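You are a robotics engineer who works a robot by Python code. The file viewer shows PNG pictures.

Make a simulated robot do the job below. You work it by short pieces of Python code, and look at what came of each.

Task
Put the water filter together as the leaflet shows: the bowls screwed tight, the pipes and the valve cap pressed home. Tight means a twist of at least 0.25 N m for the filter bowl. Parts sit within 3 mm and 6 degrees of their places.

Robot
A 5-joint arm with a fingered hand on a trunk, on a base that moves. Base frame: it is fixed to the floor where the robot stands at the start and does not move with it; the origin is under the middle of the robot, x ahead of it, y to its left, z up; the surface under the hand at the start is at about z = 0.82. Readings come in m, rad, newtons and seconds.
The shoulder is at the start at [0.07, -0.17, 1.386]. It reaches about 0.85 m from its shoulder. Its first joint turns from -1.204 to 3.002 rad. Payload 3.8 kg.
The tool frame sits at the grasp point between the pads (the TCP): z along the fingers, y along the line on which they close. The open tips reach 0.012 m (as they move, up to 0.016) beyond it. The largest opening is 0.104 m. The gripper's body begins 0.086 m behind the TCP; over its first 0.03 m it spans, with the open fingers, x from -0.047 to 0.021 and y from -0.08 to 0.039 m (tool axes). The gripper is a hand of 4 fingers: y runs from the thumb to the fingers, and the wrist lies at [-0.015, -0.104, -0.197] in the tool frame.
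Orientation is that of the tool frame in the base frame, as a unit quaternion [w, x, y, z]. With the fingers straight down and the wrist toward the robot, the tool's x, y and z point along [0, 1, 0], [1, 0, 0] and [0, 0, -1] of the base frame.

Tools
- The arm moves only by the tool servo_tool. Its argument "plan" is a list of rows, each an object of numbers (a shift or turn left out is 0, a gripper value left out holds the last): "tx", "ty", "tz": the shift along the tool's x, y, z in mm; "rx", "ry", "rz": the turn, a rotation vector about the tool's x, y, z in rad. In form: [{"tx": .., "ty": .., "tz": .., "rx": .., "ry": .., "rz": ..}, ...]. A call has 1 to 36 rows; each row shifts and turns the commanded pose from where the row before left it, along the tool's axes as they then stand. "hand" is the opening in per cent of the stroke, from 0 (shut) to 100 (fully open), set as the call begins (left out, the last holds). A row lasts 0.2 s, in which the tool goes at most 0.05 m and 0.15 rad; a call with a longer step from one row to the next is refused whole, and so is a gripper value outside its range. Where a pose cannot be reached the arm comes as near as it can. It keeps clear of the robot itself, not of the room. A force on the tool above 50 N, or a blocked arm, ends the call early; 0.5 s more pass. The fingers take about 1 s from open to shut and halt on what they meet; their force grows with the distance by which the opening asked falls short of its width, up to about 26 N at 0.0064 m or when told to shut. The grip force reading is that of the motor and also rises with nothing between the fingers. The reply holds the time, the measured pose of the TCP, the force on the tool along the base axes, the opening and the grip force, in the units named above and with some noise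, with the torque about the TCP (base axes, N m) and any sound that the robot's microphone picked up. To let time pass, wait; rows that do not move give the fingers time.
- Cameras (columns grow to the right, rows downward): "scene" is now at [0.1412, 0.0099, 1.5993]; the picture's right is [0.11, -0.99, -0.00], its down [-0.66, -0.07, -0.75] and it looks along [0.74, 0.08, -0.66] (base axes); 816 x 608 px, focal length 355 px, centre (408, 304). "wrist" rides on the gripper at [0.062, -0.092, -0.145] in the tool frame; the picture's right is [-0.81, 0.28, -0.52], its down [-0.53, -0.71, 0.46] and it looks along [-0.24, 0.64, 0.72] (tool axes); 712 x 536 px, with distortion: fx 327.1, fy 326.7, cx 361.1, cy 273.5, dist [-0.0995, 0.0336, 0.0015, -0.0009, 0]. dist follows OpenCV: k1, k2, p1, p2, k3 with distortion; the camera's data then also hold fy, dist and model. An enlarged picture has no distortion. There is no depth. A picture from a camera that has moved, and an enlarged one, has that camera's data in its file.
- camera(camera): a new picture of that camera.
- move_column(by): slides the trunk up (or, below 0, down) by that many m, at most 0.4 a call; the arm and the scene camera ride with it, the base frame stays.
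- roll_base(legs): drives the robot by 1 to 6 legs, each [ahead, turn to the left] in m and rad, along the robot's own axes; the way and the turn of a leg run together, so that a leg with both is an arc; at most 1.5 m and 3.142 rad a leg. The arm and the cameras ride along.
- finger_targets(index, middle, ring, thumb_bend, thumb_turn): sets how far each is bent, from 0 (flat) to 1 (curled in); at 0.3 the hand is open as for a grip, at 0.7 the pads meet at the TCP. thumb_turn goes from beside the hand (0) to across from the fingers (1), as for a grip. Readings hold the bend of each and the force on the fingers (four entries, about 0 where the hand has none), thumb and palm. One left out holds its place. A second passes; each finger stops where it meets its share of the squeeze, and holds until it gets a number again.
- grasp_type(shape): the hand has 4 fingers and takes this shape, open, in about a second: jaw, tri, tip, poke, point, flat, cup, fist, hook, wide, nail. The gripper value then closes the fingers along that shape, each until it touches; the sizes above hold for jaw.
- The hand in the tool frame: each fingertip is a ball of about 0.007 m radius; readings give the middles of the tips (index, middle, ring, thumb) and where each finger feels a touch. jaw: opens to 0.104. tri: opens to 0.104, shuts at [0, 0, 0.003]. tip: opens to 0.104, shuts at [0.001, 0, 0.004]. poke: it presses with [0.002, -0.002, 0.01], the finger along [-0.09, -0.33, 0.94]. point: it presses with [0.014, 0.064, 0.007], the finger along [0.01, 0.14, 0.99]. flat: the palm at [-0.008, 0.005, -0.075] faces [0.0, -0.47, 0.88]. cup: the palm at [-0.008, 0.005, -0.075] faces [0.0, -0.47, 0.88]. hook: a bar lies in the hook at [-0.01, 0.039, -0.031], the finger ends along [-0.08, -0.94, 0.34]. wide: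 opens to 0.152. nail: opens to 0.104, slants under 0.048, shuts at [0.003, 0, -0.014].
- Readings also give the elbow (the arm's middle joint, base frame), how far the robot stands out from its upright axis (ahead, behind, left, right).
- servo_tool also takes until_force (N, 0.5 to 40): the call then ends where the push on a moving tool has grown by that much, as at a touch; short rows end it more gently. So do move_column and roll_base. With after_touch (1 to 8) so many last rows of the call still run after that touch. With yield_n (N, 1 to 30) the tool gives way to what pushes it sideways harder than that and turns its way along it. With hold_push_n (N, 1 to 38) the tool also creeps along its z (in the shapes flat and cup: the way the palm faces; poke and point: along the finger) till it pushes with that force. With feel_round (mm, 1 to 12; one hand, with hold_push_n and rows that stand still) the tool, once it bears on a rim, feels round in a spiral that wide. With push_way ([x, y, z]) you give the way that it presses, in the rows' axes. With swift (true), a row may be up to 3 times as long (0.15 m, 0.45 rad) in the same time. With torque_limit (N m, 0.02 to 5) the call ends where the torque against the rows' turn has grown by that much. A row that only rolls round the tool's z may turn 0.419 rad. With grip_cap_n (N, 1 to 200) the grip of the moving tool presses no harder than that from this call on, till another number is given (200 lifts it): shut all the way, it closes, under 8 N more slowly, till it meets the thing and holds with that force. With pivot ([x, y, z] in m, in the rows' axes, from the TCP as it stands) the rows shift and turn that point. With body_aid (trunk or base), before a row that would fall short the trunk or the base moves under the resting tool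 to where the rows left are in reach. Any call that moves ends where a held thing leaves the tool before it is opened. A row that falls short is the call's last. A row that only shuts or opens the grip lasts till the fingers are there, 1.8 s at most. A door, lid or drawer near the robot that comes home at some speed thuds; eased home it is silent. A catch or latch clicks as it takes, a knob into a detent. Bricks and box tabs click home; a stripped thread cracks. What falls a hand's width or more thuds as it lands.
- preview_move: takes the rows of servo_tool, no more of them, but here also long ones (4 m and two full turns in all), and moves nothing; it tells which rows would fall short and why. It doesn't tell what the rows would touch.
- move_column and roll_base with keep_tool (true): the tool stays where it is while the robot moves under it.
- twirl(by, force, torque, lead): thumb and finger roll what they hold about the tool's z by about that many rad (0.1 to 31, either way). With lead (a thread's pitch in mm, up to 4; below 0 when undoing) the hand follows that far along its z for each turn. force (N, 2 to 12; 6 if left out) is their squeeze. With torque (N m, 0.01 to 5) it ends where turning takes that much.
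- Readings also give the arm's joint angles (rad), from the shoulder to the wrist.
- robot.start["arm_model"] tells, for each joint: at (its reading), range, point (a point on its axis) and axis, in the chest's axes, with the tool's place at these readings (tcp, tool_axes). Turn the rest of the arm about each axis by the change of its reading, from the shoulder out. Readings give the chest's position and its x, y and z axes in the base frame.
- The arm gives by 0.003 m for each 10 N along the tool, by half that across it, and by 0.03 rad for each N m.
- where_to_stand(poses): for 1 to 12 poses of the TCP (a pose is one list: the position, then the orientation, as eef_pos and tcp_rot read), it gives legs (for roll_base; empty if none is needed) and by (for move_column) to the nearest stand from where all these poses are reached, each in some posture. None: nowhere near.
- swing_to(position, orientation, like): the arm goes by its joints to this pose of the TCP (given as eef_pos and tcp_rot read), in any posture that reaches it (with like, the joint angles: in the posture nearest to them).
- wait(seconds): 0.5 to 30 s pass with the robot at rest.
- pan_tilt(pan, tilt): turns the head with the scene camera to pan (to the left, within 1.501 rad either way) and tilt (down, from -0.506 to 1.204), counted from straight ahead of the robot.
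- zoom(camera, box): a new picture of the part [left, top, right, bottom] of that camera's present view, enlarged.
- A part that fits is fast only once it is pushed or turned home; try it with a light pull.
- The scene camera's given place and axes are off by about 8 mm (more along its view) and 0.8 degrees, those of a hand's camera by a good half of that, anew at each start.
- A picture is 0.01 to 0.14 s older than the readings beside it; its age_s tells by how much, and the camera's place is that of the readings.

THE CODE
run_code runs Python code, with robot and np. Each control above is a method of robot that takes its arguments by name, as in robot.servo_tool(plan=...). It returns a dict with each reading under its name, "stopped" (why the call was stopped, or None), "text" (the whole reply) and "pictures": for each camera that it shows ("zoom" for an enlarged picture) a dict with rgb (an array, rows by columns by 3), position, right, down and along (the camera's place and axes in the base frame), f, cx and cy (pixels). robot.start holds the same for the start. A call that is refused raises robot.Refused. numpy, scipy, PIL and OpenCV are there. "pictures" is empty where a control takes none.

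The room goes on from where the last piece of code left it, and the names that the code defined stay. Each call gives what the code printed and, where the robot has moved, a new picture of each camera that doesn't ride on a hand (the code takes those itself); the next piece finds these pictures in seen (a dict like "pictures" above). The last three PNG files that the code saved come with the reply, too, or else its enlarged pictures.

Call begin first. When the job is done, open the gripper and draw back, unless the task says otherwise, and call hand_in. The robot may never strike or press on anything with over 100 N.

Request:
begin()

```text
The code runs in /workdir/runs/start0.
time_s: 0.0
eef_pos: [0.4707, -0.3892, 1.0279]
tcp_rot: [0.0, 0.707, 0.707, 0.0]
ft_force: [0.2, -0.3, 0.0]
torque: [-0.03, 0.0, -0.01]
opening: 0.1038
gripper_force: 0.1
shape: jaw
bend: [0.3, 0.3, 0.3, 0.3, 0.97]
finger forces: [0.1, 0.0, 0.1, 0.0, 0.0, 0.1]
fingertips: [[0.0063, 0.0588, 0.0031], [-0.0109, 0.0593, 0.0037], [-0.0274, 0.0586, 0.0005], [-0.0006, -0.0592, 0.002]]
joint angles: [-0.925, 2.11, 0.0, 1.911, 0.0, -0.34, 2.11]
elbow: [0.2309, -0.4613, 1.4674]
trunk travel left (down, up): [-0.839, 0.101]
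robot x, y, heading: [-0.0012, 0.005, 0.003]
stands out: [0.547, 0.272, 0.309, 0.536]
chest position: [0.0005, -0.0012, 1.3861]
chest axes: [[1.0, 0.0, 0.0], [0.0, 1.0, 0.0003], [0.0, -0.0003, 1.0]]
head pan, tilt: [0.113, 0.728]
at 0 s; pictures: scene
```

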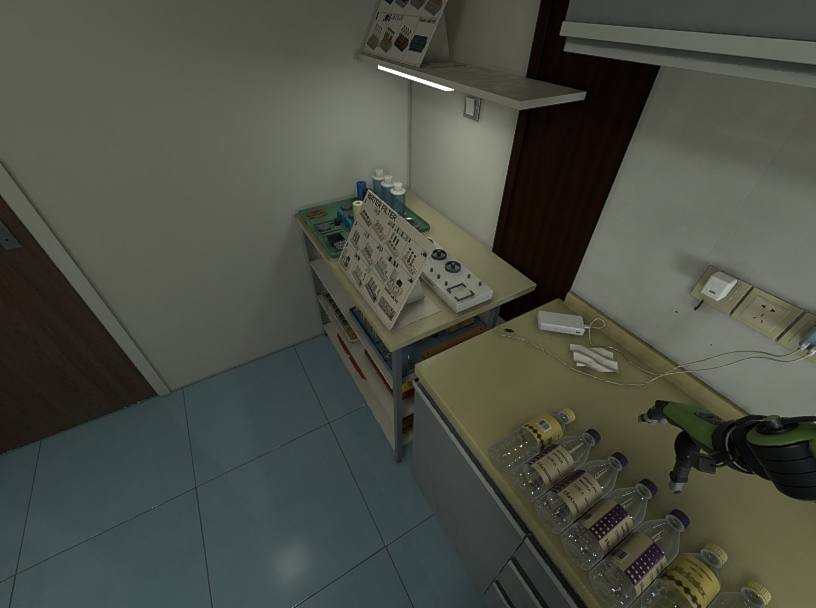

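```python
print(robot.start.keys())
print(robot.start['arm_model'])
r=robot.zoom(camera='scene',box=[280,150,540,345])
print(r['text'])
r=robot.camera(camera='wrist')
print(r['text'])
from PIL import Image
Image.fromarray(r['pictures']['wrist']['rgb']).save('w.png')
r=robot.zoom(camera='scene',box=[280,150,540,345])
Image.fromarray(r['pictures']['zoom']['rgb']).save('z.png')
print({k:v for k,v in r['pictures']['zoom'].items() if k!='rgb'})
```

```text
dict_keys(['stopped', 'text', 'time_s', 'eef_pos', 'tcp_rot', 'ft_force', 'torque', 'opening', 'gripper_force', 'shape', 'bend', 'finger forces', 'fingertips', 'joint angles', 'elbow', 'trunk travel left (down, up)', 'robot x, y, heading', 'stands out', 'chest position', 'chest axes', 'head pan, tilt', 'pictures', 'arm_model'])
{'at': [-0.92502, 2.11063, 0.0, 1.91096, 0.0, -0.33999, 2.11063], 'range': [[-1.15192, 2.96706], [-0.40143, 2.56563], [0.0, 0.0], [0.03491, 2.51327], [0.0, 0.0], [-2.00713, 2.00713], [-3.00197, 3.00197]], 'point': [[0.0699, -0.1001, 0.0001], [0.0699, -0.1692, 0.0001], [0.1117, -0.2566, 0.0316], [0.2271, -0.4605, 0.0815], [0.2836, -0.4585, 0.0046], [0.3666, -0.4034, -0.1604], [0.3997, -0.4034, -0.2043]], 'axis': [[0.0, -1.0, 0.0003], [-0.6019, 0.0002, 0.7986], [0.0, 0.0, 0.0], [0.6851, 0.5141, 0.5162], [0.0, 0.0, 0.0], [0.6851, 0.5141, 0.5162], [0.6018, -0.0001, -0.7986]], 'slides': [False, False, False, False, False, False, False], 'tcp': [0.471, -0.3884, -0.3576], 'tool_axes': [[0.0, 1.0, -0.0002], [1.0, 0.0, 0.0], [0.0, -0.0002, -1.0]]}
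3.12 times; it has an f, cx and cy of its own
taken
{'position': array([0.1412, 0.0099, 1.5993]), 'right': array([ 1.125e-01, -9.937e-01, -3.000e-04]), 'down': array([-0.6604, -0.0746, -0.7472]), 'along': array([ 0.7424,  0.0842, -0.6646]), 'f': 1107.1, 'cx': 401.8, 'cy': 480.2, 'age_s': 0.084}
at 0 s; pictures: w.png, z.png
```

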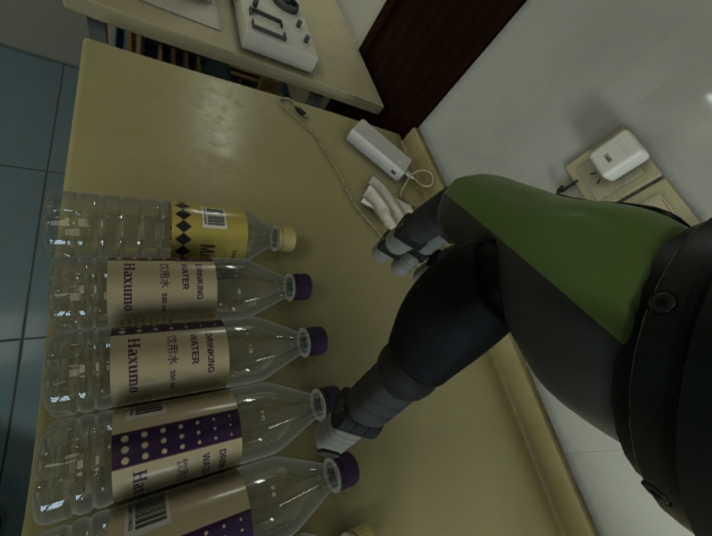

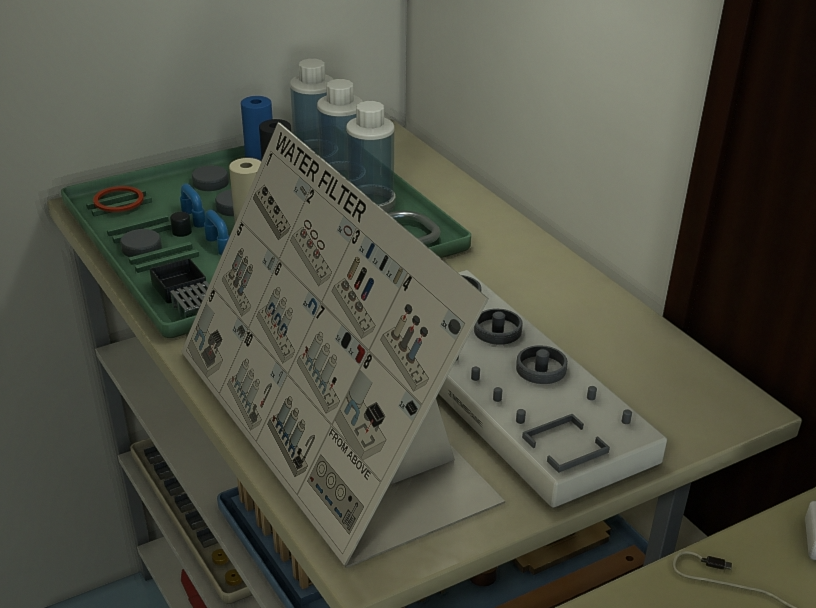

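```python
import cv2, json
from scipy.spatial.transform import Rotation as Rot
np.set_printoptions(precision=4,suppress=True,linewidth=150)
def ray(p,u,v):
    if 'dist' in p and p.get('dist') is not None:
        K=np.array([[p['f'],0,p['cx']],[0,p.get('fy',p['f']),p['cy']],[0,0,1]])
        x,y=cv2.undistortPoints(np.array([[[u,v]]],float),K,np.array(p['dist'],float))[0,0]
    else:
        x=(u-p['cx'])/p['f'];y=(v-p['cy'])/p['f']
    d=np.array(p['along'])+x*np.array(p['right'])+y*np.array(p['down'])
    return np.array(p['position']),d/np.linalg.norm(d)
def onz(p,u,v,z):
    o,d=ray(p,u,v); return o+d*(z-o[2])/d[2]
p=robot.start['pictures']['scene']
print('leg foot',onz(p,399,462,0), 'far leg', onz(p,325,335,0),'wall',onz(p,170,392,0))
for z in (0.75,0.8,0.85,0.9):
    print(z,[onz(p,*q,z) for q in [(390,345),(295,214),(536,286),(411,190)]])
print('counter',[onz(p,*q,.82) for q in [(415,367),(565,295),(590,607)]])
print('counter foot',onz(p,415,485,0),onz(p,485,597,0))
```

```text
leg foot [0.8561 0.1321 0.    ] far leg [1.5842 0.6892 0.    ] wall [1.0887 1.3874 0.    ]
0.75 [array([0.8882, 0.1524, 0.75  ]), array([1.7035, 0.7594, 0.75  ]), array([ 1.2474, -0.3562,  0.75  ]), array([2.0516, 0.2094, 0.75  ])]
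0.8 [array([0.8443, 0.144 , 0.8   ]), array([1.6115, 0.7153, 0.8   ]), array([ 1.1823, -0.3347,  0.8   ]), array([1.9391, 0.1976, 0.8   ])]
0.85 [array([0.8003, 0.1356, 0.85  ]), array([1.5195, 0.6712, 0.85  ]), array([ 1.1171, -0.3131,  0.85  ]), array([1.8267, 0.1859, 0.85  ])]
0.9 [array([0.7563, 0.1272, 0.9   ]), array([1.4275, 0.6271, 0.9   ]), array([ 1.052 , -0.2915,  0.9   ]), array([1.7142, 0.1741, 0.9   ])]
counter [array([0.7546, 0.0601, 0.82  ]), array([ 1.1173, -0.4164,  0.82  ]), array([ 0.2828, -0.2826,  0.82  ])]
counter foot [0.7653 0.0506 0.    ] [ 0.4182 -0.2308  0.    ]
at 0 s; pictures: none, as the robot has not moved
```

```python
def save(p,name):
    Image.fromarray(p['rgb']).save(name)
r=robot.pan_tilt(pan=1.2,tilt=0.8); 
p=robot.camera(camera='scene')['pictures']['scene']; save(p,'a.png')
r=robot.pan_tilt(pan=-0.6,tilt=1.0); 
p=robot.camera(camera='scene')['pictures']['scene']; save(p,'b.png')
r=robot.pan_tilt(pan=0.4,tilt=1.0); print(r['text'])
```

```text
time_s: 5.6
eef_pos: [0.4707, -0.3893, 1.0279]
tcp_rot: [0.0, 0.707, 0.707, 0.0]
ft_force: [-0.9, -0.7, -0.9]
torque: [0.01, -0.01, -0.01]
opening: 0.1038
gripper_force: 0.0
shape: jaw
bend: [0.3, 0.3, 0.3, 0.3, 0.97]
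finger forces: [0.0, 0.1, 0.1, 0.0, 0.0, 0.0]
fingertips: [[0.0063, 0.0588, 0.0031], [-0.0109, 0.0593, 0.0037], [-0.0274, 0.0586, 0.0005], [-0.0006, -0.0592, 0.002]]
joint angles: [-0.925, 2.11, 0.0, 1.911, 0.0, -0.34, 2.11]
elbow: [0.2309, -0.4613, 1.4674]
trunk travel left (down, up): [-0.839, 0.101]
robot x, y, heading: [-0.0012, 0.005, 0.003]
stands out: [0.547, 0.272, 0.309, 0.536]
chest position: [0.0004, -0.0012, 1.3861]
chest axes: [[1.0, 0.0, 0.0], [0.0, 1.0, 0.0003], [0.0, -0.0003, 1.0]]
head pan, tilt: [0.4, 1.0]
at 6 s; pictures: scene, a.png, b.png
```

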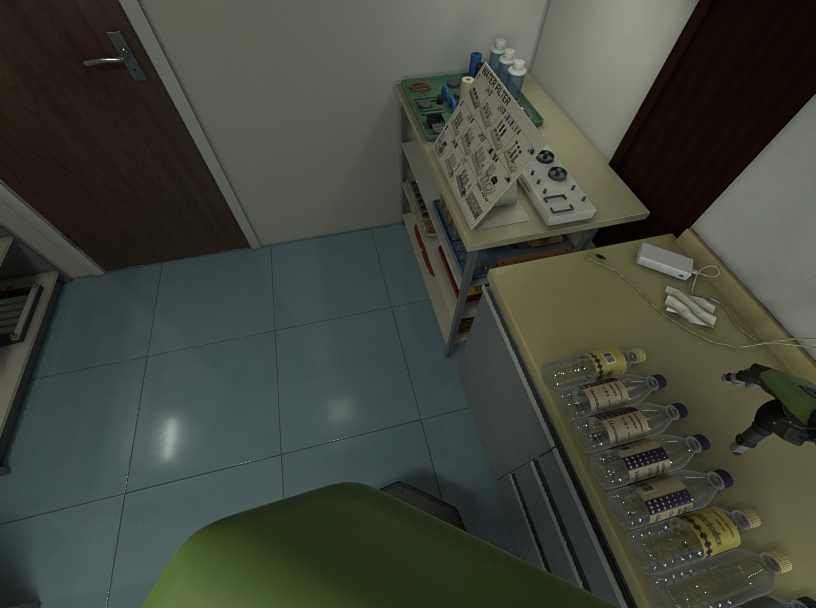

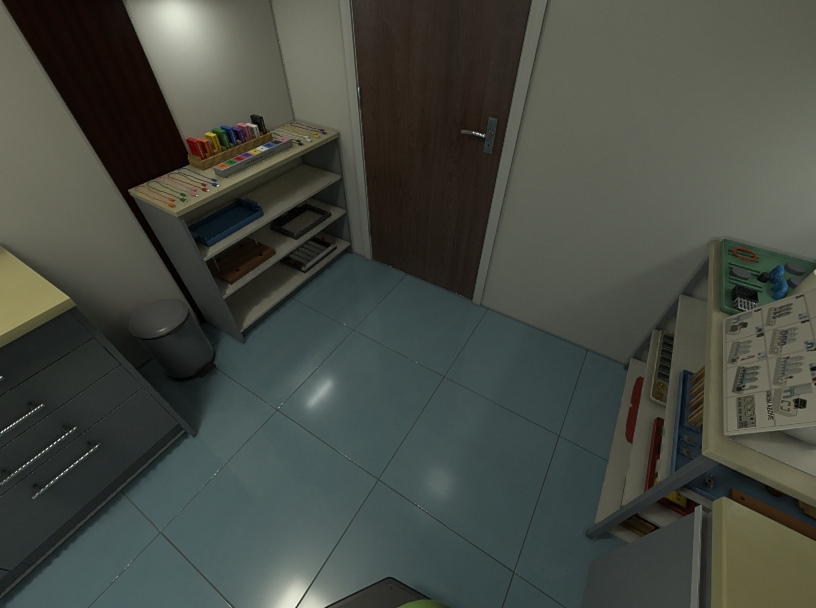

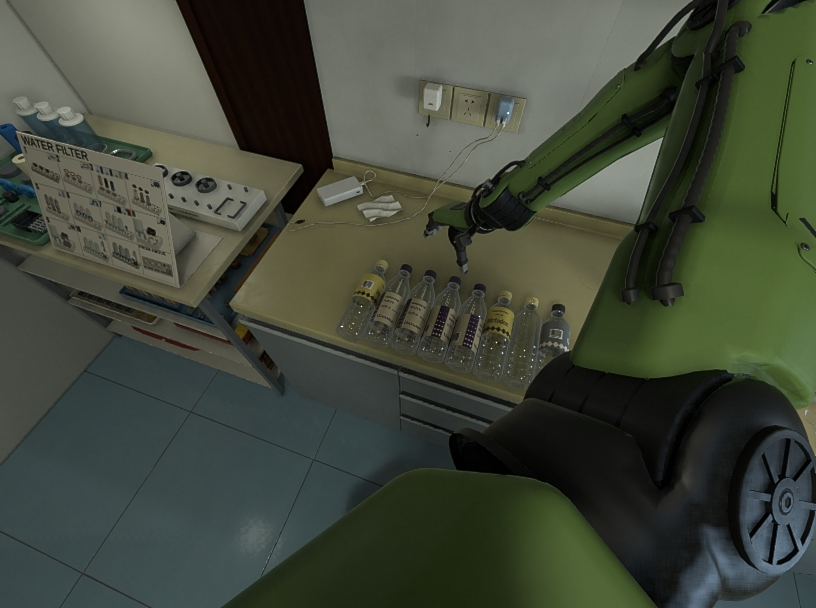

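```python
def show(r,keys=('stopped','eef_pos','tcp_rot','ft_force','torque','opening','gripper_force','joint angles','robot x, y, heading','trunk travel left (down, up)')):
    print({k:r.get(k) for k in keys})
r=robot.servo_tool(plan=[dict(tz=-30,ty=-10)]*5); show(r)
r=robot.roll_base(legs=[[0,0.868],[1.10,0]]); show(r); print(r['stands out'])
r=robot.pan_tilt(pan=-0.6,tilt=0.7)
```

```text
{'stopped': None, 'eef_pos': [0.4708, -0.3894, 1.0284], 'tcp_rot': [0.0, 0.707, 0.707, 0.001], 'ft_force': [-0.3, 0.1, -1.0], 'torque': [-0.02, 0.03, -0.02], 'opening': 0.1038, 'gripper_force': 0.2, 'joint angles': [-0.922, 2.107, 0.0, 1.911, 0.0, -0.339, 2.107], 'robot x, y, heading': [-0.0012, 0.005, 0.003], 'trunk travel left (down, up)': [-0.839, 0.101]}
{'stopped': None, 'eef_pos': [1.2781, 0.9807, 1.0276], 'tcp_rot': [0.0, 0.331, 0.944, 0.0], 'ft_force': [-0.3, 0.4, 0.5], 'torque': [0.01, -0.01, 0.0], 'opening': 0.1038, 'gripper_force': 0.0, 'joint angles': [-0.925, 2.11, 0.0, 1.911, 0.0, -0.339, 2.11], 'robot x, y, heading': [0.6811, 0.8567, 0.895], 'trunk travel left (down, up)': [-0.839, 0.101]}
[0.548, 0.272, 0.309, 0.536]
at 16 s; pictures: scene
```

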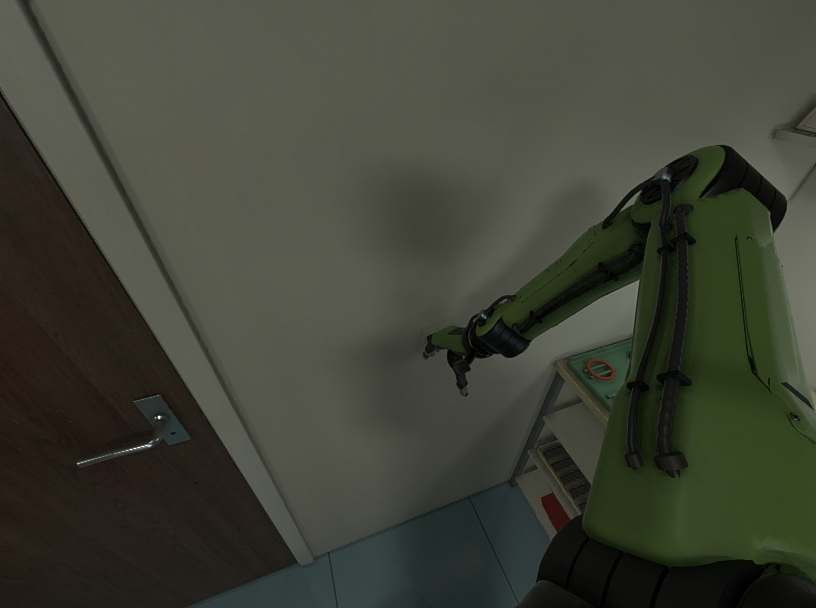

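```python
r=robot.preview_move(plan=[dict(tz=-30,ty=-10)]*5); print(r['text'])
r=robot.preview_move(plan=[dict(tz=-30)]*5); print(r['text'])
r=robot.preview_move(plan=[dict(ty=-30)]*5); print(r['text'])
r=robot.preview_move(plan=[dict(tx=30)]*5); print(r['text'])
p=seen['scene']; print(onz(p,314,560,0),onz(p,513,485,0))
```

```text
would fall short: row 1, 2, 3, 4, 5 (row 1: the arm can't take that pose from this posture; short by 0.032 m and 0.0 rad; no clear posture reaches the last pose from here; with body_aid the robot looks for a place from which the rows are in reach)
fingertips at the last pose, as now bent (base frame): [[1.278, 0.991, 1.176], [1.292, 0.981, 1.175], [1.305, 0.97, 1.179], [1.21, 0.896, 1.177]]
would fall short: row 1, 2, 3, 4, 5 (row 1: the arm can't take that pose from this posture; short by 0.03 m and 0.0 rad; no clear posture reaches the last pose from here; with body_aid the robot looks for a place from which the rows are in reach)
fingertips at the last pose, as now bent (base frame): [[1.309, 1.03, 1.176], [1.323, 1.02, 1.175], [1.337, 1.009, 1.179], [1.241, 0.935, 1.177]]
would fall short: row 1, 2, 3, 4, 5 (row 1: the arm can't take that pose from this posture; short by 0.027 m and 0.0 rad; the last pose is in reach with the trunk moved by 0.1 m; with body_aid the robot looks for a place from which the rows are in reach)
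fingertips at the last pose, as now bent (base frame): [[1.216, 0.913, 1.026], [1.23, 0.903, 1.025], [1.243, 0.892, 1.029], [1.147, 0.818, 1.027]]
would fall short: row 1, 2, 3, 4, 5 (row 1: the arm can't take that pose from this posture; short by 0.019 m and 0.0 rad; no clear posture reaches the last pose from here; with body_aid the robot looks for a place from which the rows are in reach)
fingertips at the last pose, as now bent (base frame): [[1.192, 1.124, 1.026], [1.206, 1.114, 1.025], [1.219, 1.103, 1.029], [1.124, 1.028, 1.027]]
[1.0832 1.3792 0.    ] [1.5826 0.6816 0.    ]
at 16 s; pictures: scene
```

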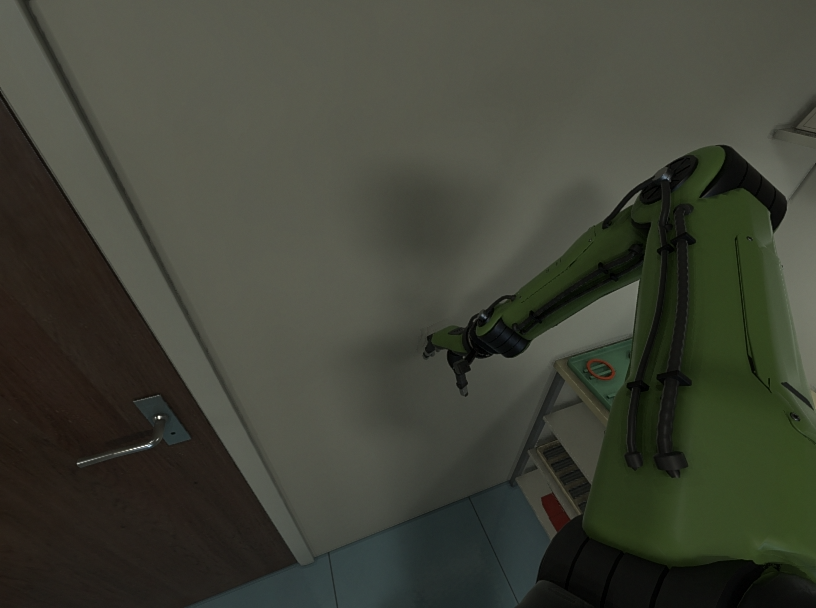

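```python
r=robot.move_column(by=0.09); show(r)
r=robot.roll_base(legs=[[0,-0.895-0.945]]); show(r)
r=robot.pan_tilt(pan=0.15,tilt=0.7)
```

```text
{'stopped': None, 'eef_pos': [1.2776, 0.9803, 1.1192], 'tcp_rot': [0.0, 0.331, 0.944, 0.0], 'ft_force': [0.2, 0.0, -0.5], 'torque': [0.0, 0.01, -0.02], 'opening': 0.1038, 'gripper_force': 0.0, 'joint angles': [-0.925, 2.11, 0.0, 1.911, 0.0, -0.34, 2.11], 'robot x, y, heading': [0.6809, 0.8565, 0.895], 'trunk travel left (down, up)': [-0.929, 0.011]}
{'stopped': None, 'eef_pos': [0.6144, 0.2477, 1.1192], 'tcp_rot': [0.001, 0.958, 0.287, 0.002], 'ft_force': [-0.3, 0.4, 0.3], 'torque': [0.03, 0.0, 0.01], 'opening': 0.1038, 'gripper_force': 0.1, 'joint angles': [-0.923, 2.11, 0.0, 1.909, 0.0, -0.339, 2.11], 'robot x, y, heading': [0.6811, 0.8545, -0.992], 'trunk travel left (down, up)': [-0.929, 0.011]}
at 24 s; pictures: scene
```

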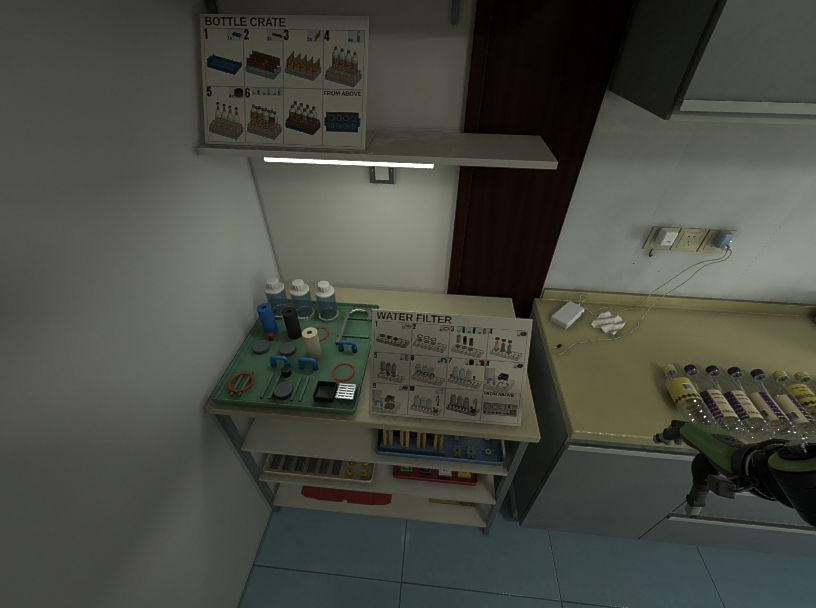

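```python
def zoom(box,name,cam='scene'):
    p=robot.zoom(camera=cam,box=box)['pictures']['zoom']; save(p,name); return p
p1=zoom([365,300,540,430],'a.png')
p2=zoom([200,275,390,420],'b.png')
```

```text
at 24 s; pictures: a.png, b.png
```

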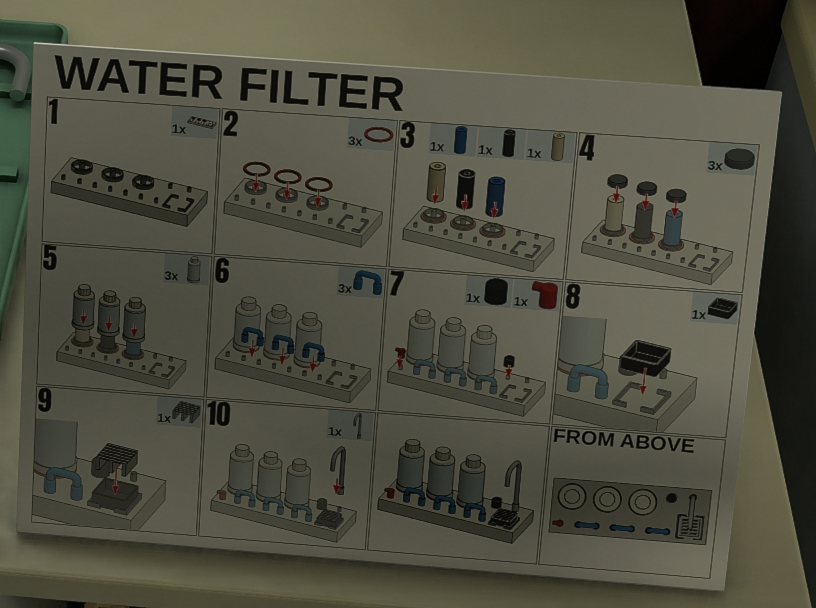

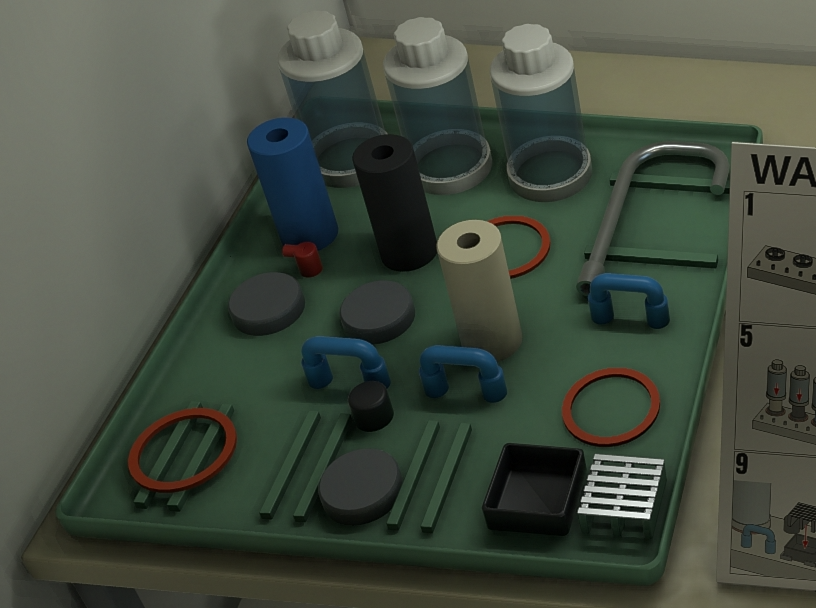

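```python
AM=robot.start['arm_model']
JI=[0,1,3,5,6]
Q0=np.array(AM['at'])[JI]; PT=np.array(AM['point'])[JI]; AX=np.array(AM['axis'])[JI]; AX/=np.linalg.norm(AX,axis=1)[:,None]
RNG=np.array(AM['range'])[JI]
TCP0=np.array(AM['tcp']); R0=Rot.from_matrix(np.array(AM['tool_axes']).T).as_matrix()
def rotm(a,t): return Rot.from_rotvec(np.array(a,float)*t).as_matrix()
def fk(q,full=False):
    R=np.eye(3);t=np.zeros(3);pts=[];axs=[]
    for i in range(5):
        pts.append(R@PT[i]+t);axs.append(R@AX[i])
        Ri=rotm(AX[i],q[i]-Q0[i]); ti=PT[i]-Ri@PT[i]
        t=R@ti+t; R=R@Ri
    if full: return R@TCP0+t,R@R0,np.array(pts),np.array(axs)
    return R@TCP0+t,R@R0
def q2R(q): return Rot.from_quat([q[1],q[2],q[3],q[0]]).as_matrix()
def R2q(R):
    x,y,z,w=Rot.from_matrix(R).as_quat(); return [float(w),float(x),float(y),float(z)]
r=robot.wait(seconds=0.5); print(r['text'])
q=np.array(r['joint angles'])[JI]; p,R=fk(q); C=np.array(r['chest axes']).T
print(C@p+r['chest position'], R2q(C@R))
print(R0.T@(PT-TCP0).T, R0.T@AX.T)
p1=zoom([370,320,455,384],'a.png')
p1=zoom([445,322,535,392],'b.png')
p1=zoom([440,365,530,430],'c.png')
```

```text
time_s: 24.2
eef_pos: [0.6152, 0.2475, 1.1186]
tcp_rot: [0.001, 0.958, 0.288, -0.001]
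ft_force: [0.0, 0.4, 0.1]
mean force: [-0.16, 0.13, 0.07]
torque: [0.0, -0.01, 0.03]
opening: 0.1038
gripper_force: 0.0
shape: jaw
bend: [0.3, 0.3, 0.3, 0.3, 0.97]
finger forces: [0.0, 0.1, 0.1, 0.0, 0.0, 0.0]
fingertips: [[0.0063, 0.0588, 0.0031], [-0.0109, 0.0593, 0.0037], [-0.0274, 0.0586, 0.0005], [-0.0006, -0.0592, 0.002]]
joint angles: [-0.925, 2.112, 0.0, 1.909, 0.0, -0.339, 2.112]
elbow: [0.4191, 0.4121, 1.5568]
trunk travel left (down, up): [-0.929, 0.011]
robot x, y, heading: [0.6811, 0.8545, -0.99]
stands out: [0.548, 0.272, 0.309, 0.536]
chest position: [0.6793, 0.8554, 1.476]
chest axes: [[0.5513, -0.8343, 0.0], [0.8343, 0.5513, 0.0003], [-0.0002, -0.0002, 1.0]]
head pan, tilt: [0.152, 0.698]
[0.615  0.2476 1.1186] [0.00031804100514284814, 0.9577526983896745, 0.2875928121579885, -0.00020487136506521867]
[[ 0.2882  0.2191 -0.0722 -0.015  -0.015 ]
 [-0.4011 -0.4011 -0.2439 -0.1044 -0.0713]
 [-0.3578 -0.3577 -0.4391 -0.1972 -0.1533]] [[-1.      0.      0.514   0.514   0.0001]
 [ 0.     -0.6019  0.6851  0.6851  0.6018]
 [-0.0001 -0.7986 -0.5163 -0.5163  0.7986]]
at 24 s; pictures: scene, a.png, b.png, c.png
```

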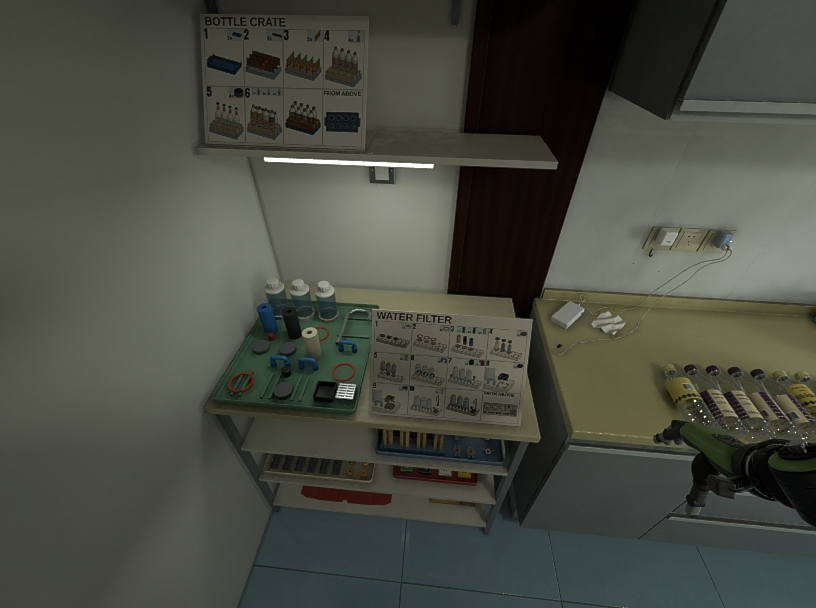

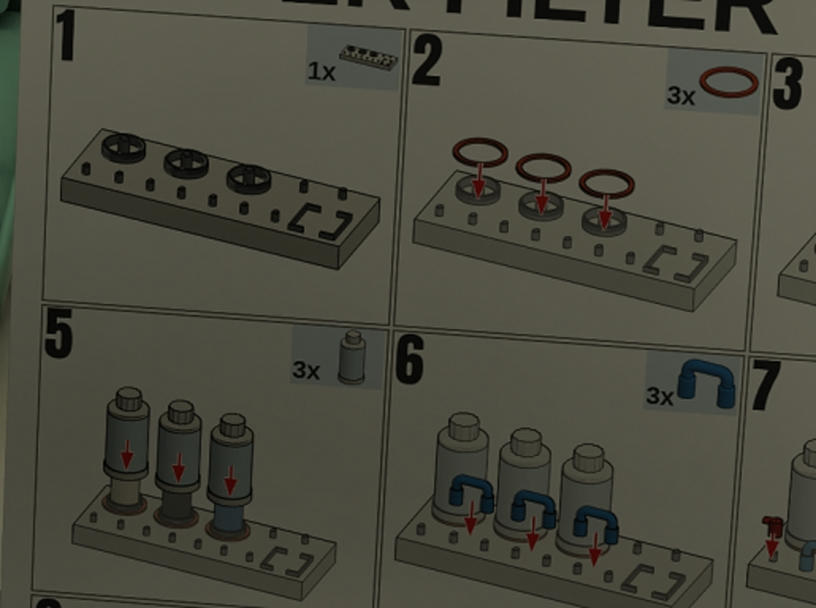

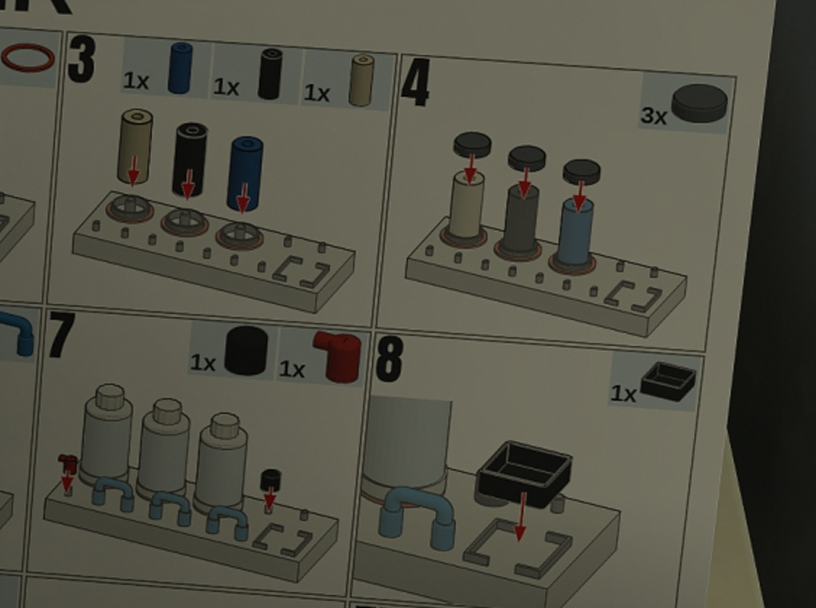

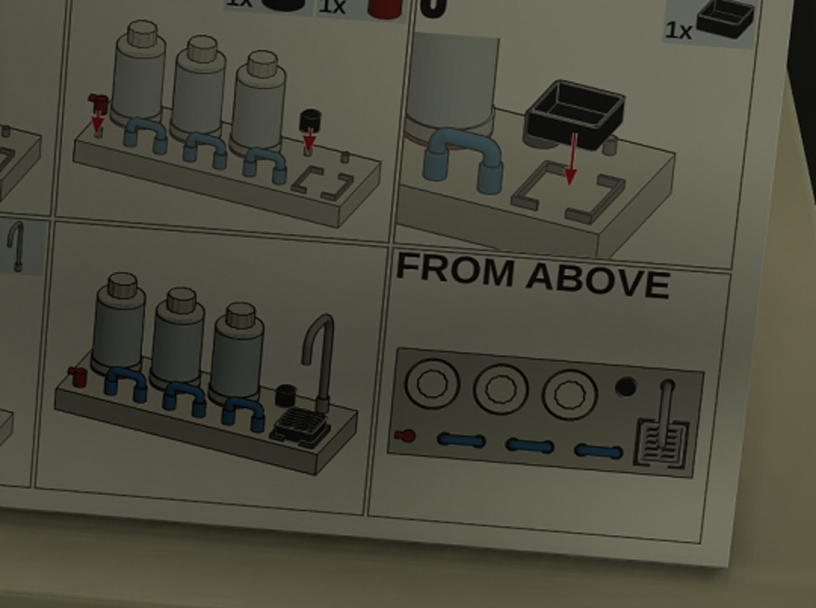

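```python
from scipy.optimize import least_squares
def rod(a,t):
    c,s=np.cos(t),np.sin(t);x,y,z=a
    K=np.array([[0,-z,y],[z,0,-x],[-y,x,0]]);return np.eye(3)+s*K+(1-c)*K@K
def fk(q,full=False):
    R=np.eye(3);t=np.zeros(3);pts=[];axs=[]
    for i in range(5):
        if full: pts.append(R@PT[i]+t);axs.append(R@AX[i])
        Ri=rod(AX[i],q[i]-Q0[i]); ti=PT[i]-Ri@PT[i]
        t=R@ti+t; R=R@Ri
    if full: return R@TCP0+t,R@R0,np.array(pts),np.array(axs)
    return R@TCP0+t,R@R0
def Rdown(yaw):
    # yaw = azimuth of tool y
    y=np.array([np.cos(yaw),np.sin(yaw),0]);z=np.array([0,0,-1.]);return np.array([np.cross(y,z),y,z]).T
def logR(R):
    v=np.array([R[2,1]-R[1,2],R[0,2]-R[2,0],R[1,0]-R[0,1]])/2; s=np.linalg.norm(v); c=(np.trace(R)-1)/2
    if s<1e-9: return v
    return v*np.arctan2(s,c)/s
def ik_xy(xy,Rt,q0,it=60):
    # chest frame; z is free (trunk)
    q=np.array(q0,float)
    for k in range(it):
        p,R,pts,axs=fk(q,True)
        e=np.r_[xy[0]-p[0],xy[1]-p[1],0.3*logR(Rt@R.T)]
        J=np.vstack([np.cross(axs,p-pts).T[:2],0.3*axs.T])
        if np.linalg.norm(e)<1e-6: return q,p[2],np.linalg.svd(J)[1][-1]
        dq=np.linalg.solve(J.T@J+1e-5*np.eye(5),J.T@e); m=np.abs(dq).max()
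        if m>0.3: dq*=0.3/m
        q=np.clip(q+dq,RNG[:,0],RNG[:,1])
    return None
rs=np.random.RandomState(0)
def ik_all(xy,Rt,n=10):
    S=[]
    for k in range(n):
        q0=RNG[:,0]+(RNG[:,1]-RNG[:,0])*rs.rand(5) if k else Q0
        s=ik_xy(xy,Rt,q0,40)
        if s is not None and all(np.abs(s[0]-t[0]).max()>0.02 for t in S): S.append(s)
    return S
import time
t0=time.time()
for xy in [(0.45,-0.4),(0.45,-0.2),(0.45,0.0),(0.6,-0.4),(0.6,-0.2),(0.6,0),(0.7,-0.2)]:
    print(xy)
    for yaw in range(-90,150,20):
        S=ik_all(xy,Rdown(np.radians(yaw)))
        if S: print('  ',yaw,[(np.round(s[0],2).tolist(),round(s[1],3),round(s[2],3)) for s in S])
print(time.time()-t0)
```

```text
(0.45, -0.4)
   -50 [([-0.04, 0.53, 1.76, -1.32, 1.0], np.float64(-0.482), np.float64(0.05))]
   -10 [([-0.99, 2.09, 1.95, -0.5, 2.23], np.float64(-0.381), np.float64(0.082))]
   10 [([-0.89, 1.96, 1.87, -0.18, 1.83], np.float64(-0.368), np.float64(0.108))]
   30 [([-0.86, 1.96, 1.74, 0.16, 1.55], np.float64(-0.356), np.float64(0.118))]
   50 [([-0.86, 2.03, 1.61, 0.5, 1.33], np.float64(-0.332), np.float64(0.113)), ([-0.27, 2.53, 0.78, 1.73, 1.99], np.float64(0.192), np.float64(0.085))]
   70 [([-0.88, 2.13, 1.48, 0.82, 1.13], np.float64(-0.301), np.float64(0.103)), ([-0.32, 2.46, 0.95, 1.73, 1.65], np.float64(0.117), np.float64(0.097))]
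   90 [([-0.92, 2.25, 1.35, 1.1, 0.9], np.float64(-0.274), np.float64(0.09)), ([-0.44, 2.45, 0.97, 1.82, 1.29], np.float64(0.062), np.float64(0.09))]
   110 [([-1.05, 2.37, 1.23, 1.29, 0.62], np.float64(-0.279), np.float64(0.087))]
(0.45, -0.2)
   -10 [([-0.03, 0.13, 2.16, -1.49, 0.22], np.float64(-0.411), np.float64(0.012))]
   30 [([-0.5, 2.55, 2.3, -0.16, 2.2], np.float64(-0.197), np.float64(0.064))]
(0.45, 0.0)
   30 [([-0.05, -0.37, 1.86, -1.27, -0.65], np.float64(-0.478), np.float64(0.035))]
(0.6, -0.4)
   -30 [([0.79, 0.31, 0.05, -0.25, 0.37], np.float64(-0.605), np.float64(0.004))]
   -10 [([-1.08, 2.52, 1.5, -0.11, 2.66], np.float64(-0.321), np.float64(0.097)), ([1.96, 0.4, 0.67, -1.97, -0.25], np.float64(0.174), np.float64(0.056))]
   10 [([-0.81, 2.42, 1.46, 0.27, 2.29], np.float64(-0.214), np.float64(0.088))]
(0.6, -0.2)
(0.6, 0)
   30 [([0.62, -0.31, 1.66, -1.69, -0.42], np.float64(-0.282), np.float64(0.01))]
(0.7, -0.2)
16.757159948349
at 24 s; pictures: none, as the robot has not moved
```

```python
try:
    import matplotlib; matplotlib.use('Agg'); import matplotlib.pyplot as plt; print('mpl ok')
except Exception as e: print(e)
def wrap(a): return (a+np.pi)%(2*np.pi)-np.pi
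def ang_about(a,u,v):
    u=u-a*(a@u);v=v-a*(a@v); return np.arctan2(a@np.cross(u,v),u@v)
def orient_solutions(Rt,q1):
    G=Rt@R0.T; a7=G@AX[4]
    R1=rod(AX[0],q1-Q0[0]); b=R1.T@a7
    e=AX[2]; a=AX[1]; par=a*(a@e); per=e-par; cr=np.cross(a,e)
    A=per@b;B=cr@b;Cc=e@AX[4]-par@b; h=np.hypot(A,B)
    out=[]
    if h<1e-9 or abs(Cc)>h: return out
    for s in (1,-1):
        d2=np.arctan2(B,A)+s*np.arccos(Cc/h)
        q2=wrap(Q0[1]+d2-1.08)+1.08
        if not RNG[1,0]<=q2<=RNG[1,1]: continue
        R12=R1@rod(a,q2-Q0[1]); ds=ang_about(e,AX[4],R12.T@a7)
        R3=R12@rod(e,ds); M=R3.T@G; d7=logR(M)@AX[4]
        q7=wrap(Q0[4]+d7)
        if abs(q7)>RNG[4,1]: continue
        out.append((q2,wrap(ds+Q0[2]+Q0[3]-1.2)+1.2,q7))
    return out
def surface(Rt,n1=160,n4=50):
    P=[]
    for q1 in np.linspace(*RNG[0],n1):
        for q2,s,q7 in orient_solutions(Rt,q1):
            for q4 in np.linspace(*RNG[2],n4):
                if abs(s-q4)<RNG[3,1]:
                    q=np.array([q1,q2,q4,s-q4,q7]); P.append(np.r_[fk(q)[0],q])
    return np.array(P)
from PIL import ImageDraw
def plot_surf(P,title,sc=220):
    im=np.full((330,330,3),255,np.uint8)
    def px(x,y): return (int(110-y*sc),int(230-x*sc))
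    for g in np.arange(-1,1.01,0.2):
        cv2.line(im,px(g,-1),px(g,1),(220,220,220));cv2.line(im,px(-1,g),px(1,g),(220,220,220))
    cv2.circle(im,px(0,0),int(0.3*sc),(0,0,0))
    if len(P):
        P=P[np.argsort(-P[:,2])]
        for p in P:
            if p[2]>0.0: continue
            c=cv2.applyColorMap(np.uint8([[np.clip(-p[2]/0.8*255,0,255)]]),cv2.COLORMAP_JET)[0,0][::-1]
            cv2.circle(im,px(p[0],p[1]),1,tuple(int(v) for v in c),-1)
    cv2.putText(im,title,(5,15),0,0.5,(0,0,0)); return im
ims=[plot_surf(surface(Rdown(np.radians(y)),240,40),str(y)) for y in (-120,-90,-60,-30,-10,10,30,50,70,90,120,150)]
Image.fromarray(np.vstack([np.hstack(ims[i*4:i*4+4]) for i in range(3)])).save('a.png')
```

```text
No module named 'matplotlib'
at 24 s; pictures: a.png
```

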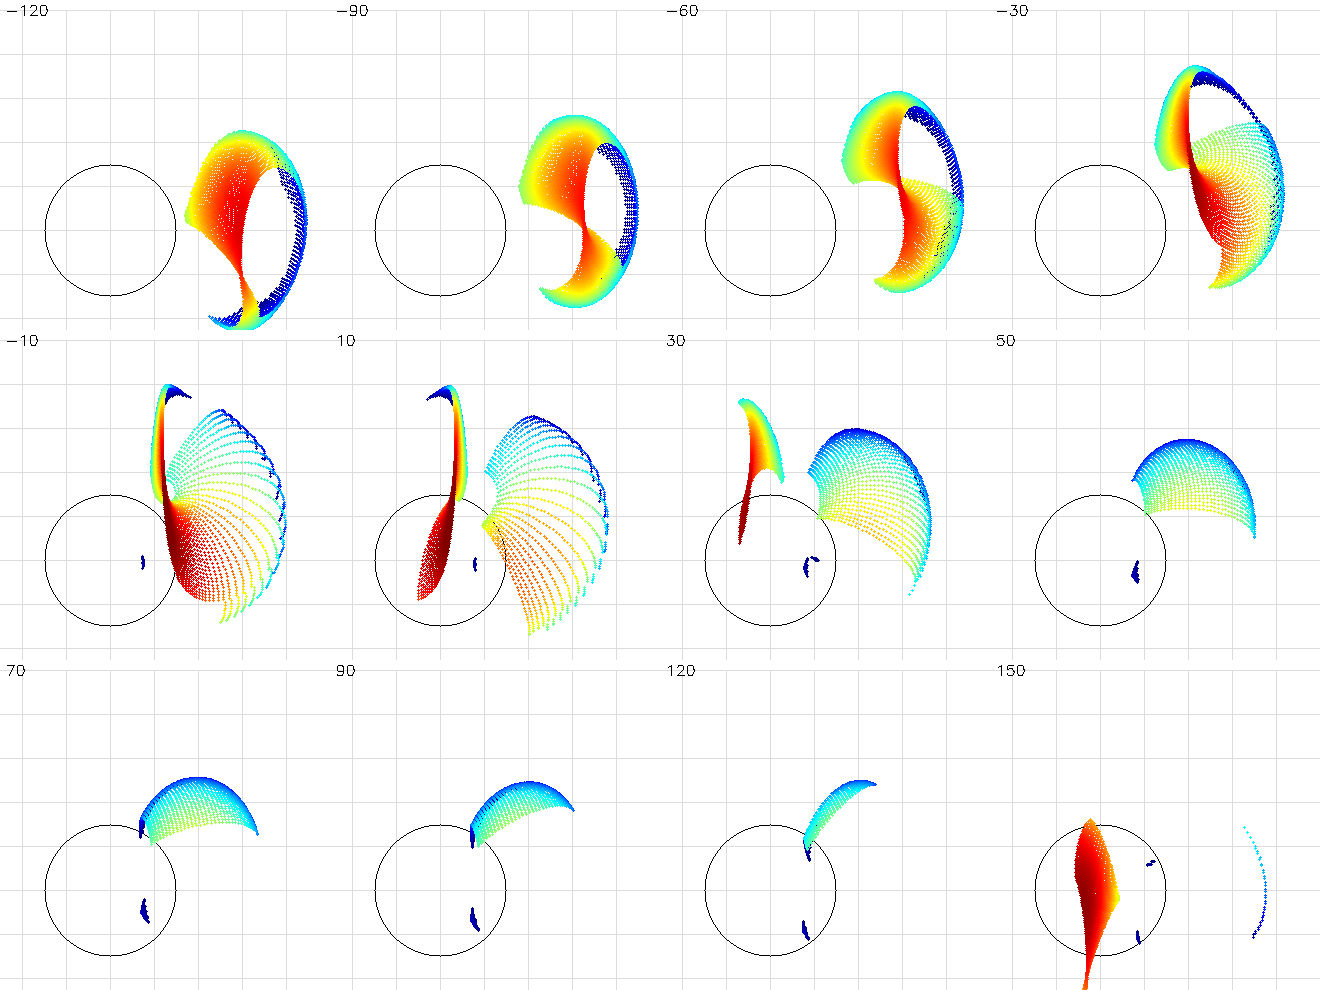

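```python
def tri(obs):
    A=np.zeros((3,3));b=np.zeros(3);rays=[ray(*o) for o in obs]
    for o,d in rays:
        M=np.eye(3)-np.outer(d,d);A+=M;b+=M@o
    X=np.linalg.solve(A,b)
    return X,max(np.linalg.norm(np.cross(X-o,d)) for o,d in rays)
s0=robot.start['pictures']['scene']; s1=seen['scene']
pts={'FR':((390,345),(540,437)),'FL':((294,213),(205,408)),'BR':((536,285),(512,298)),
 'leafTL':((369,189),(372,308)),'leafTR':((436,247),(534,319)),'leafBR':((390,330),(520,426)),'leafBL':((338,264),(370,415)),
 'shelfFR':((520,102),(558,161)),'shelfBR':((586,92),(539,136)),'bowl3':((398,185),(323,285)),'cream':((358,203),(310,331))}
W={k:tri([(s0,*a),(s1,*b)]) for k,(a,b) in pts.items()}
for k in W: print(k,W[k])
d=W['FR'][0]-W['FL'][0]; print(np.degrees(np.arctan2(d[1],d[0])),np.linalg.norm(d))
```

```text
FR (array([0.8401, 0.141 , 0.8083]), np.float64(0.003027972465270753))
FL (array([1.5785, 0.7014, 0.8246]), np.float64(0.0020794337576860215))
BR (array([ 1.1947, -0.3394,  0.8009]), np.float64(0.0052959250144582115))
leafTL (array([1.3192, 0.2797, 1.0747]), np.float64(0.0029218625597937776))
leafTR (array([0.9811, 0.0256, 1.0693]), np.float64(0.0035477426090893514))
leafBR (array([0.8957, 0.15  , 0.8132]), np.float64(0.002035087881828207))
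leafBL (array([1.2243, 0.4008, 0.811 ]), np.float64(0.0028890497572888973))
shelfFR (array([ 1.0881, -0.1439,  1.4045]), np.float64(0.0019419580862709458))
shelfBR (array([ 1.2266, -0.3263,  1.4015]), np.float64(0.0011044178651854837))
bowl3 (array([1.6345, 0.2215, 0.9587]), np.float64(0.003444418607359015))
cream (array([1.5081, 0.373 , 0.9292]), np.float64(0.0058315833513242505))
-142.79932476360233 0.9270943775468495
at 24 s; pictures: none, as the robot has not moved
```

```python
TA=np.radians(-142.8); TO=np.array([0.840,0.141,0.0])
RT=rod([0,0,1],TA)   # table -> base
def w2t(p): return RT.T@(np.array(p)-TO)
def t2w(p): return RT@np.array(p,float)+TO
S={}
def upd(r):
    S['r']=r; S['p']=w2t(r['eef_pos']); S['R']=RT.T@q2R(r['tcp_rot']); S['q']=np.array(r['joint angles'])[JI]
    S['c']=w2t(r['chest position']); S['C']=RT.T@np.array(r['chest axes']).T
    S['th']=np.arctan2(S['C'][1,0],S['C'][0,0]); S['yaw']=np.arctan2(S['R'][1,1],S['R'][0,1])
    return r
def st(tag=''):
    r=S['r']
    tilt=np.degrees(np.arccos(np.clip(-S['R'][2,2],-1,1)))
    print(tag,'p',np.round(S['p']*1000,1),'yaw %.1f tilt %.1f'%(np.degrees(S['yaw']),tilt),'F',r.get('mean force',r['ft_force']),'T',r['torque'],'open',r['opening'],'gf',r['gripper_force'],
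      '| chest',np.round(S['c'],3),'th %.1f'%np.degrees(S['th']),'q',np.round(S['q'],2),('STOP:'+str(r['stopped'])) if r['stopped'] else '')
def extra(r):
    keys=set(r.keys())
    return [l for l in r['text'].split('\n') if l.split(':')[0] not in keys]
def rd(t=0.5): return upd(robot.wait(seconds=t))
def rows_from(poses):
    rows=[]
    for (p0,Ra),(p1,Rb) in zip(poses[:-1],poses[1:]):
        t=Ra.T@(p1-p0)*1000; w=Rot.from_matrix(Ra.T@Rb).as_rotvec()
        rows.append(dict(tx=float(t[0]),ty=float(t[1]),tz=float(t[2]),rx=float(w[0]),ry=float(w[1]),rz=float(w[2])))
    return rows
def jrows(qs): return rows_from([fk(q) for q in qs])
def jpath(qa,qb,ds=0.03,dr=0.1):
    for n in range(1,200):
        qs=[qa+(qb-qa)*k/n for k in range(n+1)]; rows=jrows(qs)
        if all(np.linalg.norm([r['tx'],r['ty'],r['tz']])<=ds*1000 and np.linalg.norm([r['rx'],r['ry'],r['rz']])<=dr for r in rows): return qs
rd(); st()
qb,z,sv=ik_xy((0.42,-0.30),Rdown(np.radians(40)),S['q']); print(qb,z,sv)
qs=jpath(S['q'],qb); print(len(qs))
print(robot.preview_move(plan=jrows(qs))['text'])
r=upd(robot.servo_tool(plan=jrows(qs))); st(); print(extra(r))
print(S['q']-qb, S['C'].T@(S['p']-S['c']), fk(S['q'])[0])
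```

```text
p [ 114.7 -220.7 1118.7] yaw 86.3 tilt 0.2 F [-0.47, 0.07, 0.52] T [0.02, 0.0, 0.02] open 0.1038 gf 0.0 | chest [-0.304 -0.666  1.476] th 86.3 q [-0.92  2.11  1.91 -0.34  2.11] 
[-0.8276  2.0497  2.0473 -0.0252  1.5038] -0.34080488974806916 0.11657054836344007
9
every row is in reach
fingertips at the last pose, as now bent (base frame): [[0.718, 0.329, 1.133], [0.714, 0.312, 1.132], [0.709, 0.296, 1.136], [0.604, 0.357, 1.134]]
 p [  23.  -266.4 1135.9] yaw 126.4 tilt 0.3 F [0.4, 0.4, 0.0] T [-0.02, -0.01, -0.02] open 0.1038 gf 0.1 | chest [-0.304 -0.666  1.476] th 86.3 q [-0.83  2.05  2.04 -0.02  1.5 ] 
[]
[ 0.0016 -0.0027 -0.0033  0.0042 -0.0028] [ 0.4204 -0.3003 -0.3401] [ 0.4207 -0.3008 -0.3405]
at 27 s; pictures: scene
```

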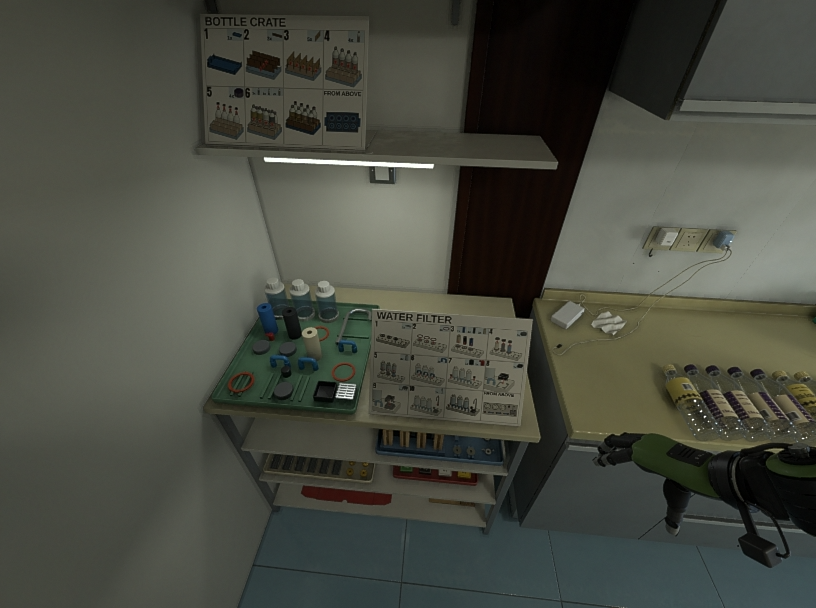

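```python
def run_rows(rows,**kw):
    for i in range(0,len(rows),36):
        r=upd(robot.servo_tool(plan=rows[i:i+36],**kw))
        e=extra(r)
        if e: print(e)
        if r['stopped']: break
    return r
def movej(qb,**kw): return run_rows(jrows(jpath(S['q'],np.array(qb))),**kw)
qb,z,sv=ik_xy((0.22,-0.50),Rdown(np.radians(30)),S['q']); print(qb,z,sv)
movej(qb); st()
r=upd(robot.roll_base(legs=[[0,np.radians(110)-S['th']],[0.28,0]])); st(); print(r['stands out'])
r=robot.pan_tilt(pan=-0.15,tilt=0.95)
```

```text
[-1.0665  1.3413  1.4377  0.4475  0.8979] -0.5102224440627907 0.12607492467618214
 p [ 209.1 -478.9  966. ] yaw 116.1 tilt 0.1 F [-0.6, -1.1, 0.1] T [-0.03, -0.01, 0.01] open 0.1038 gf 0.1 | chest [-0.305 -0.664  1.477] th 86.3 q [-1.07  1.34  1.44  0.44  0.9 ] 
 p [ -4.9 -22.9 965.3] yaw 139.7 tilt 0.1 F [0.0, -0.2, 0.2] T [-0.02, 0.02, 0.01] open 0.1038 gf 0.0 | chest [-0.399 -0.399  1.477] th 110.0 q [-1.07  1.34  1.44  0.44  0.9 ] 
[0.299, 0.272, 0.309, 0.618]
at 35 s; pictures: scene
```

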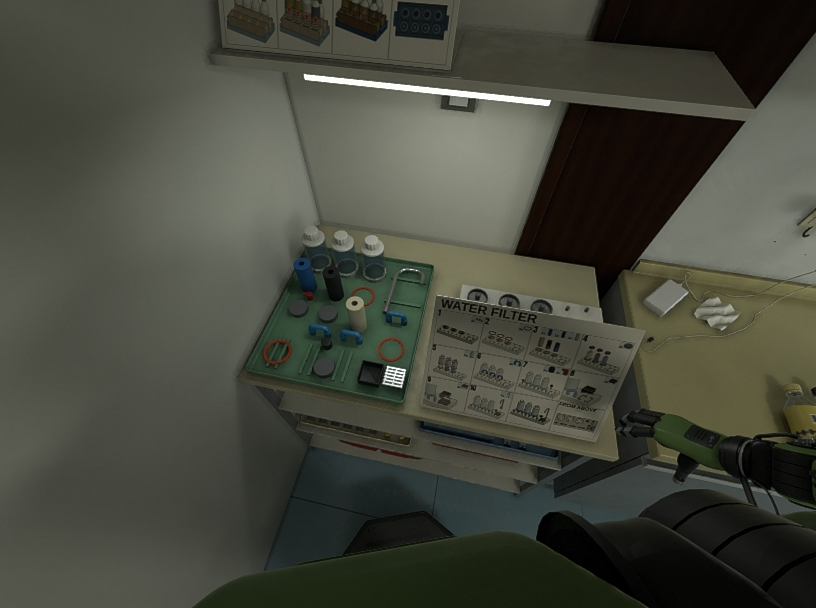

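```python
def T(p):
    q=dict(p); q['position']=w2t(p['position'])
    for k in ('right','down','along'): q[k]=RT.T@np.array(p[k])
    return q
s2=seen['scene']
p=T(s2)
print('wall',onz(p,310,447,0),onz(p,265,565,0),onz(T(s1),272,510,0),onz(T(s1),240,600,0))
print('table',[onz(p,*q,.81) for q in [(238,377),(617,459),(595,267),(322,223)]])
print('base',[onz(p,*q,.84) for q in [(461,285),(602,308),(478,296),(509,301),(541,307)]])
print('base s0',[onz(T(s0),*q,.84) for q in [(458,305),(493,291),(429,237)]])
print('robot base',onz(p,424,511,0.25),onz(p,366,520,0.25))
z1=zoom([240,215,440,410],'a.png')
z2=zoom([430,270,650,445],'b.png')
```

```text
wall [-0.9441  0.0321  0.    ] [-0.9597 -0.4067  0.    ] [-0.9556  0.0337  0.    ] [-0.9577 -0.2754  0.    ]
table [array([-0.9411,  0.0103,  0.81  ]), array([-0.0035, -0.0038,  0.81  ]), array([0.0063, 0.5885, 0.81  ]), array([-0.9245,  0.6124,  0.81  ])]
base [array([-0.4087,  0.4048,  0.84  ]), array([-0.0052,  0.4008,  0.84  ]), array([-0.3554,  0.3737,  0.84  ]), array([-0.266 ,  0.3733,  0.84  ]), array([-0.1756,  0.37  ,  0.84  ])]
base s0 [array([-0.0117,  0.2535,  0.84  ]), array([-0.0084,  0.3967,  0.84  ]), array([-0.4078,  0.4022,  0.84  ])]
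robot base [-0.4043 -0.1367  0.25  ] [-0.5945 -0.2025  0.25  ]
at 35 s; pictures: a.png, b.png
```

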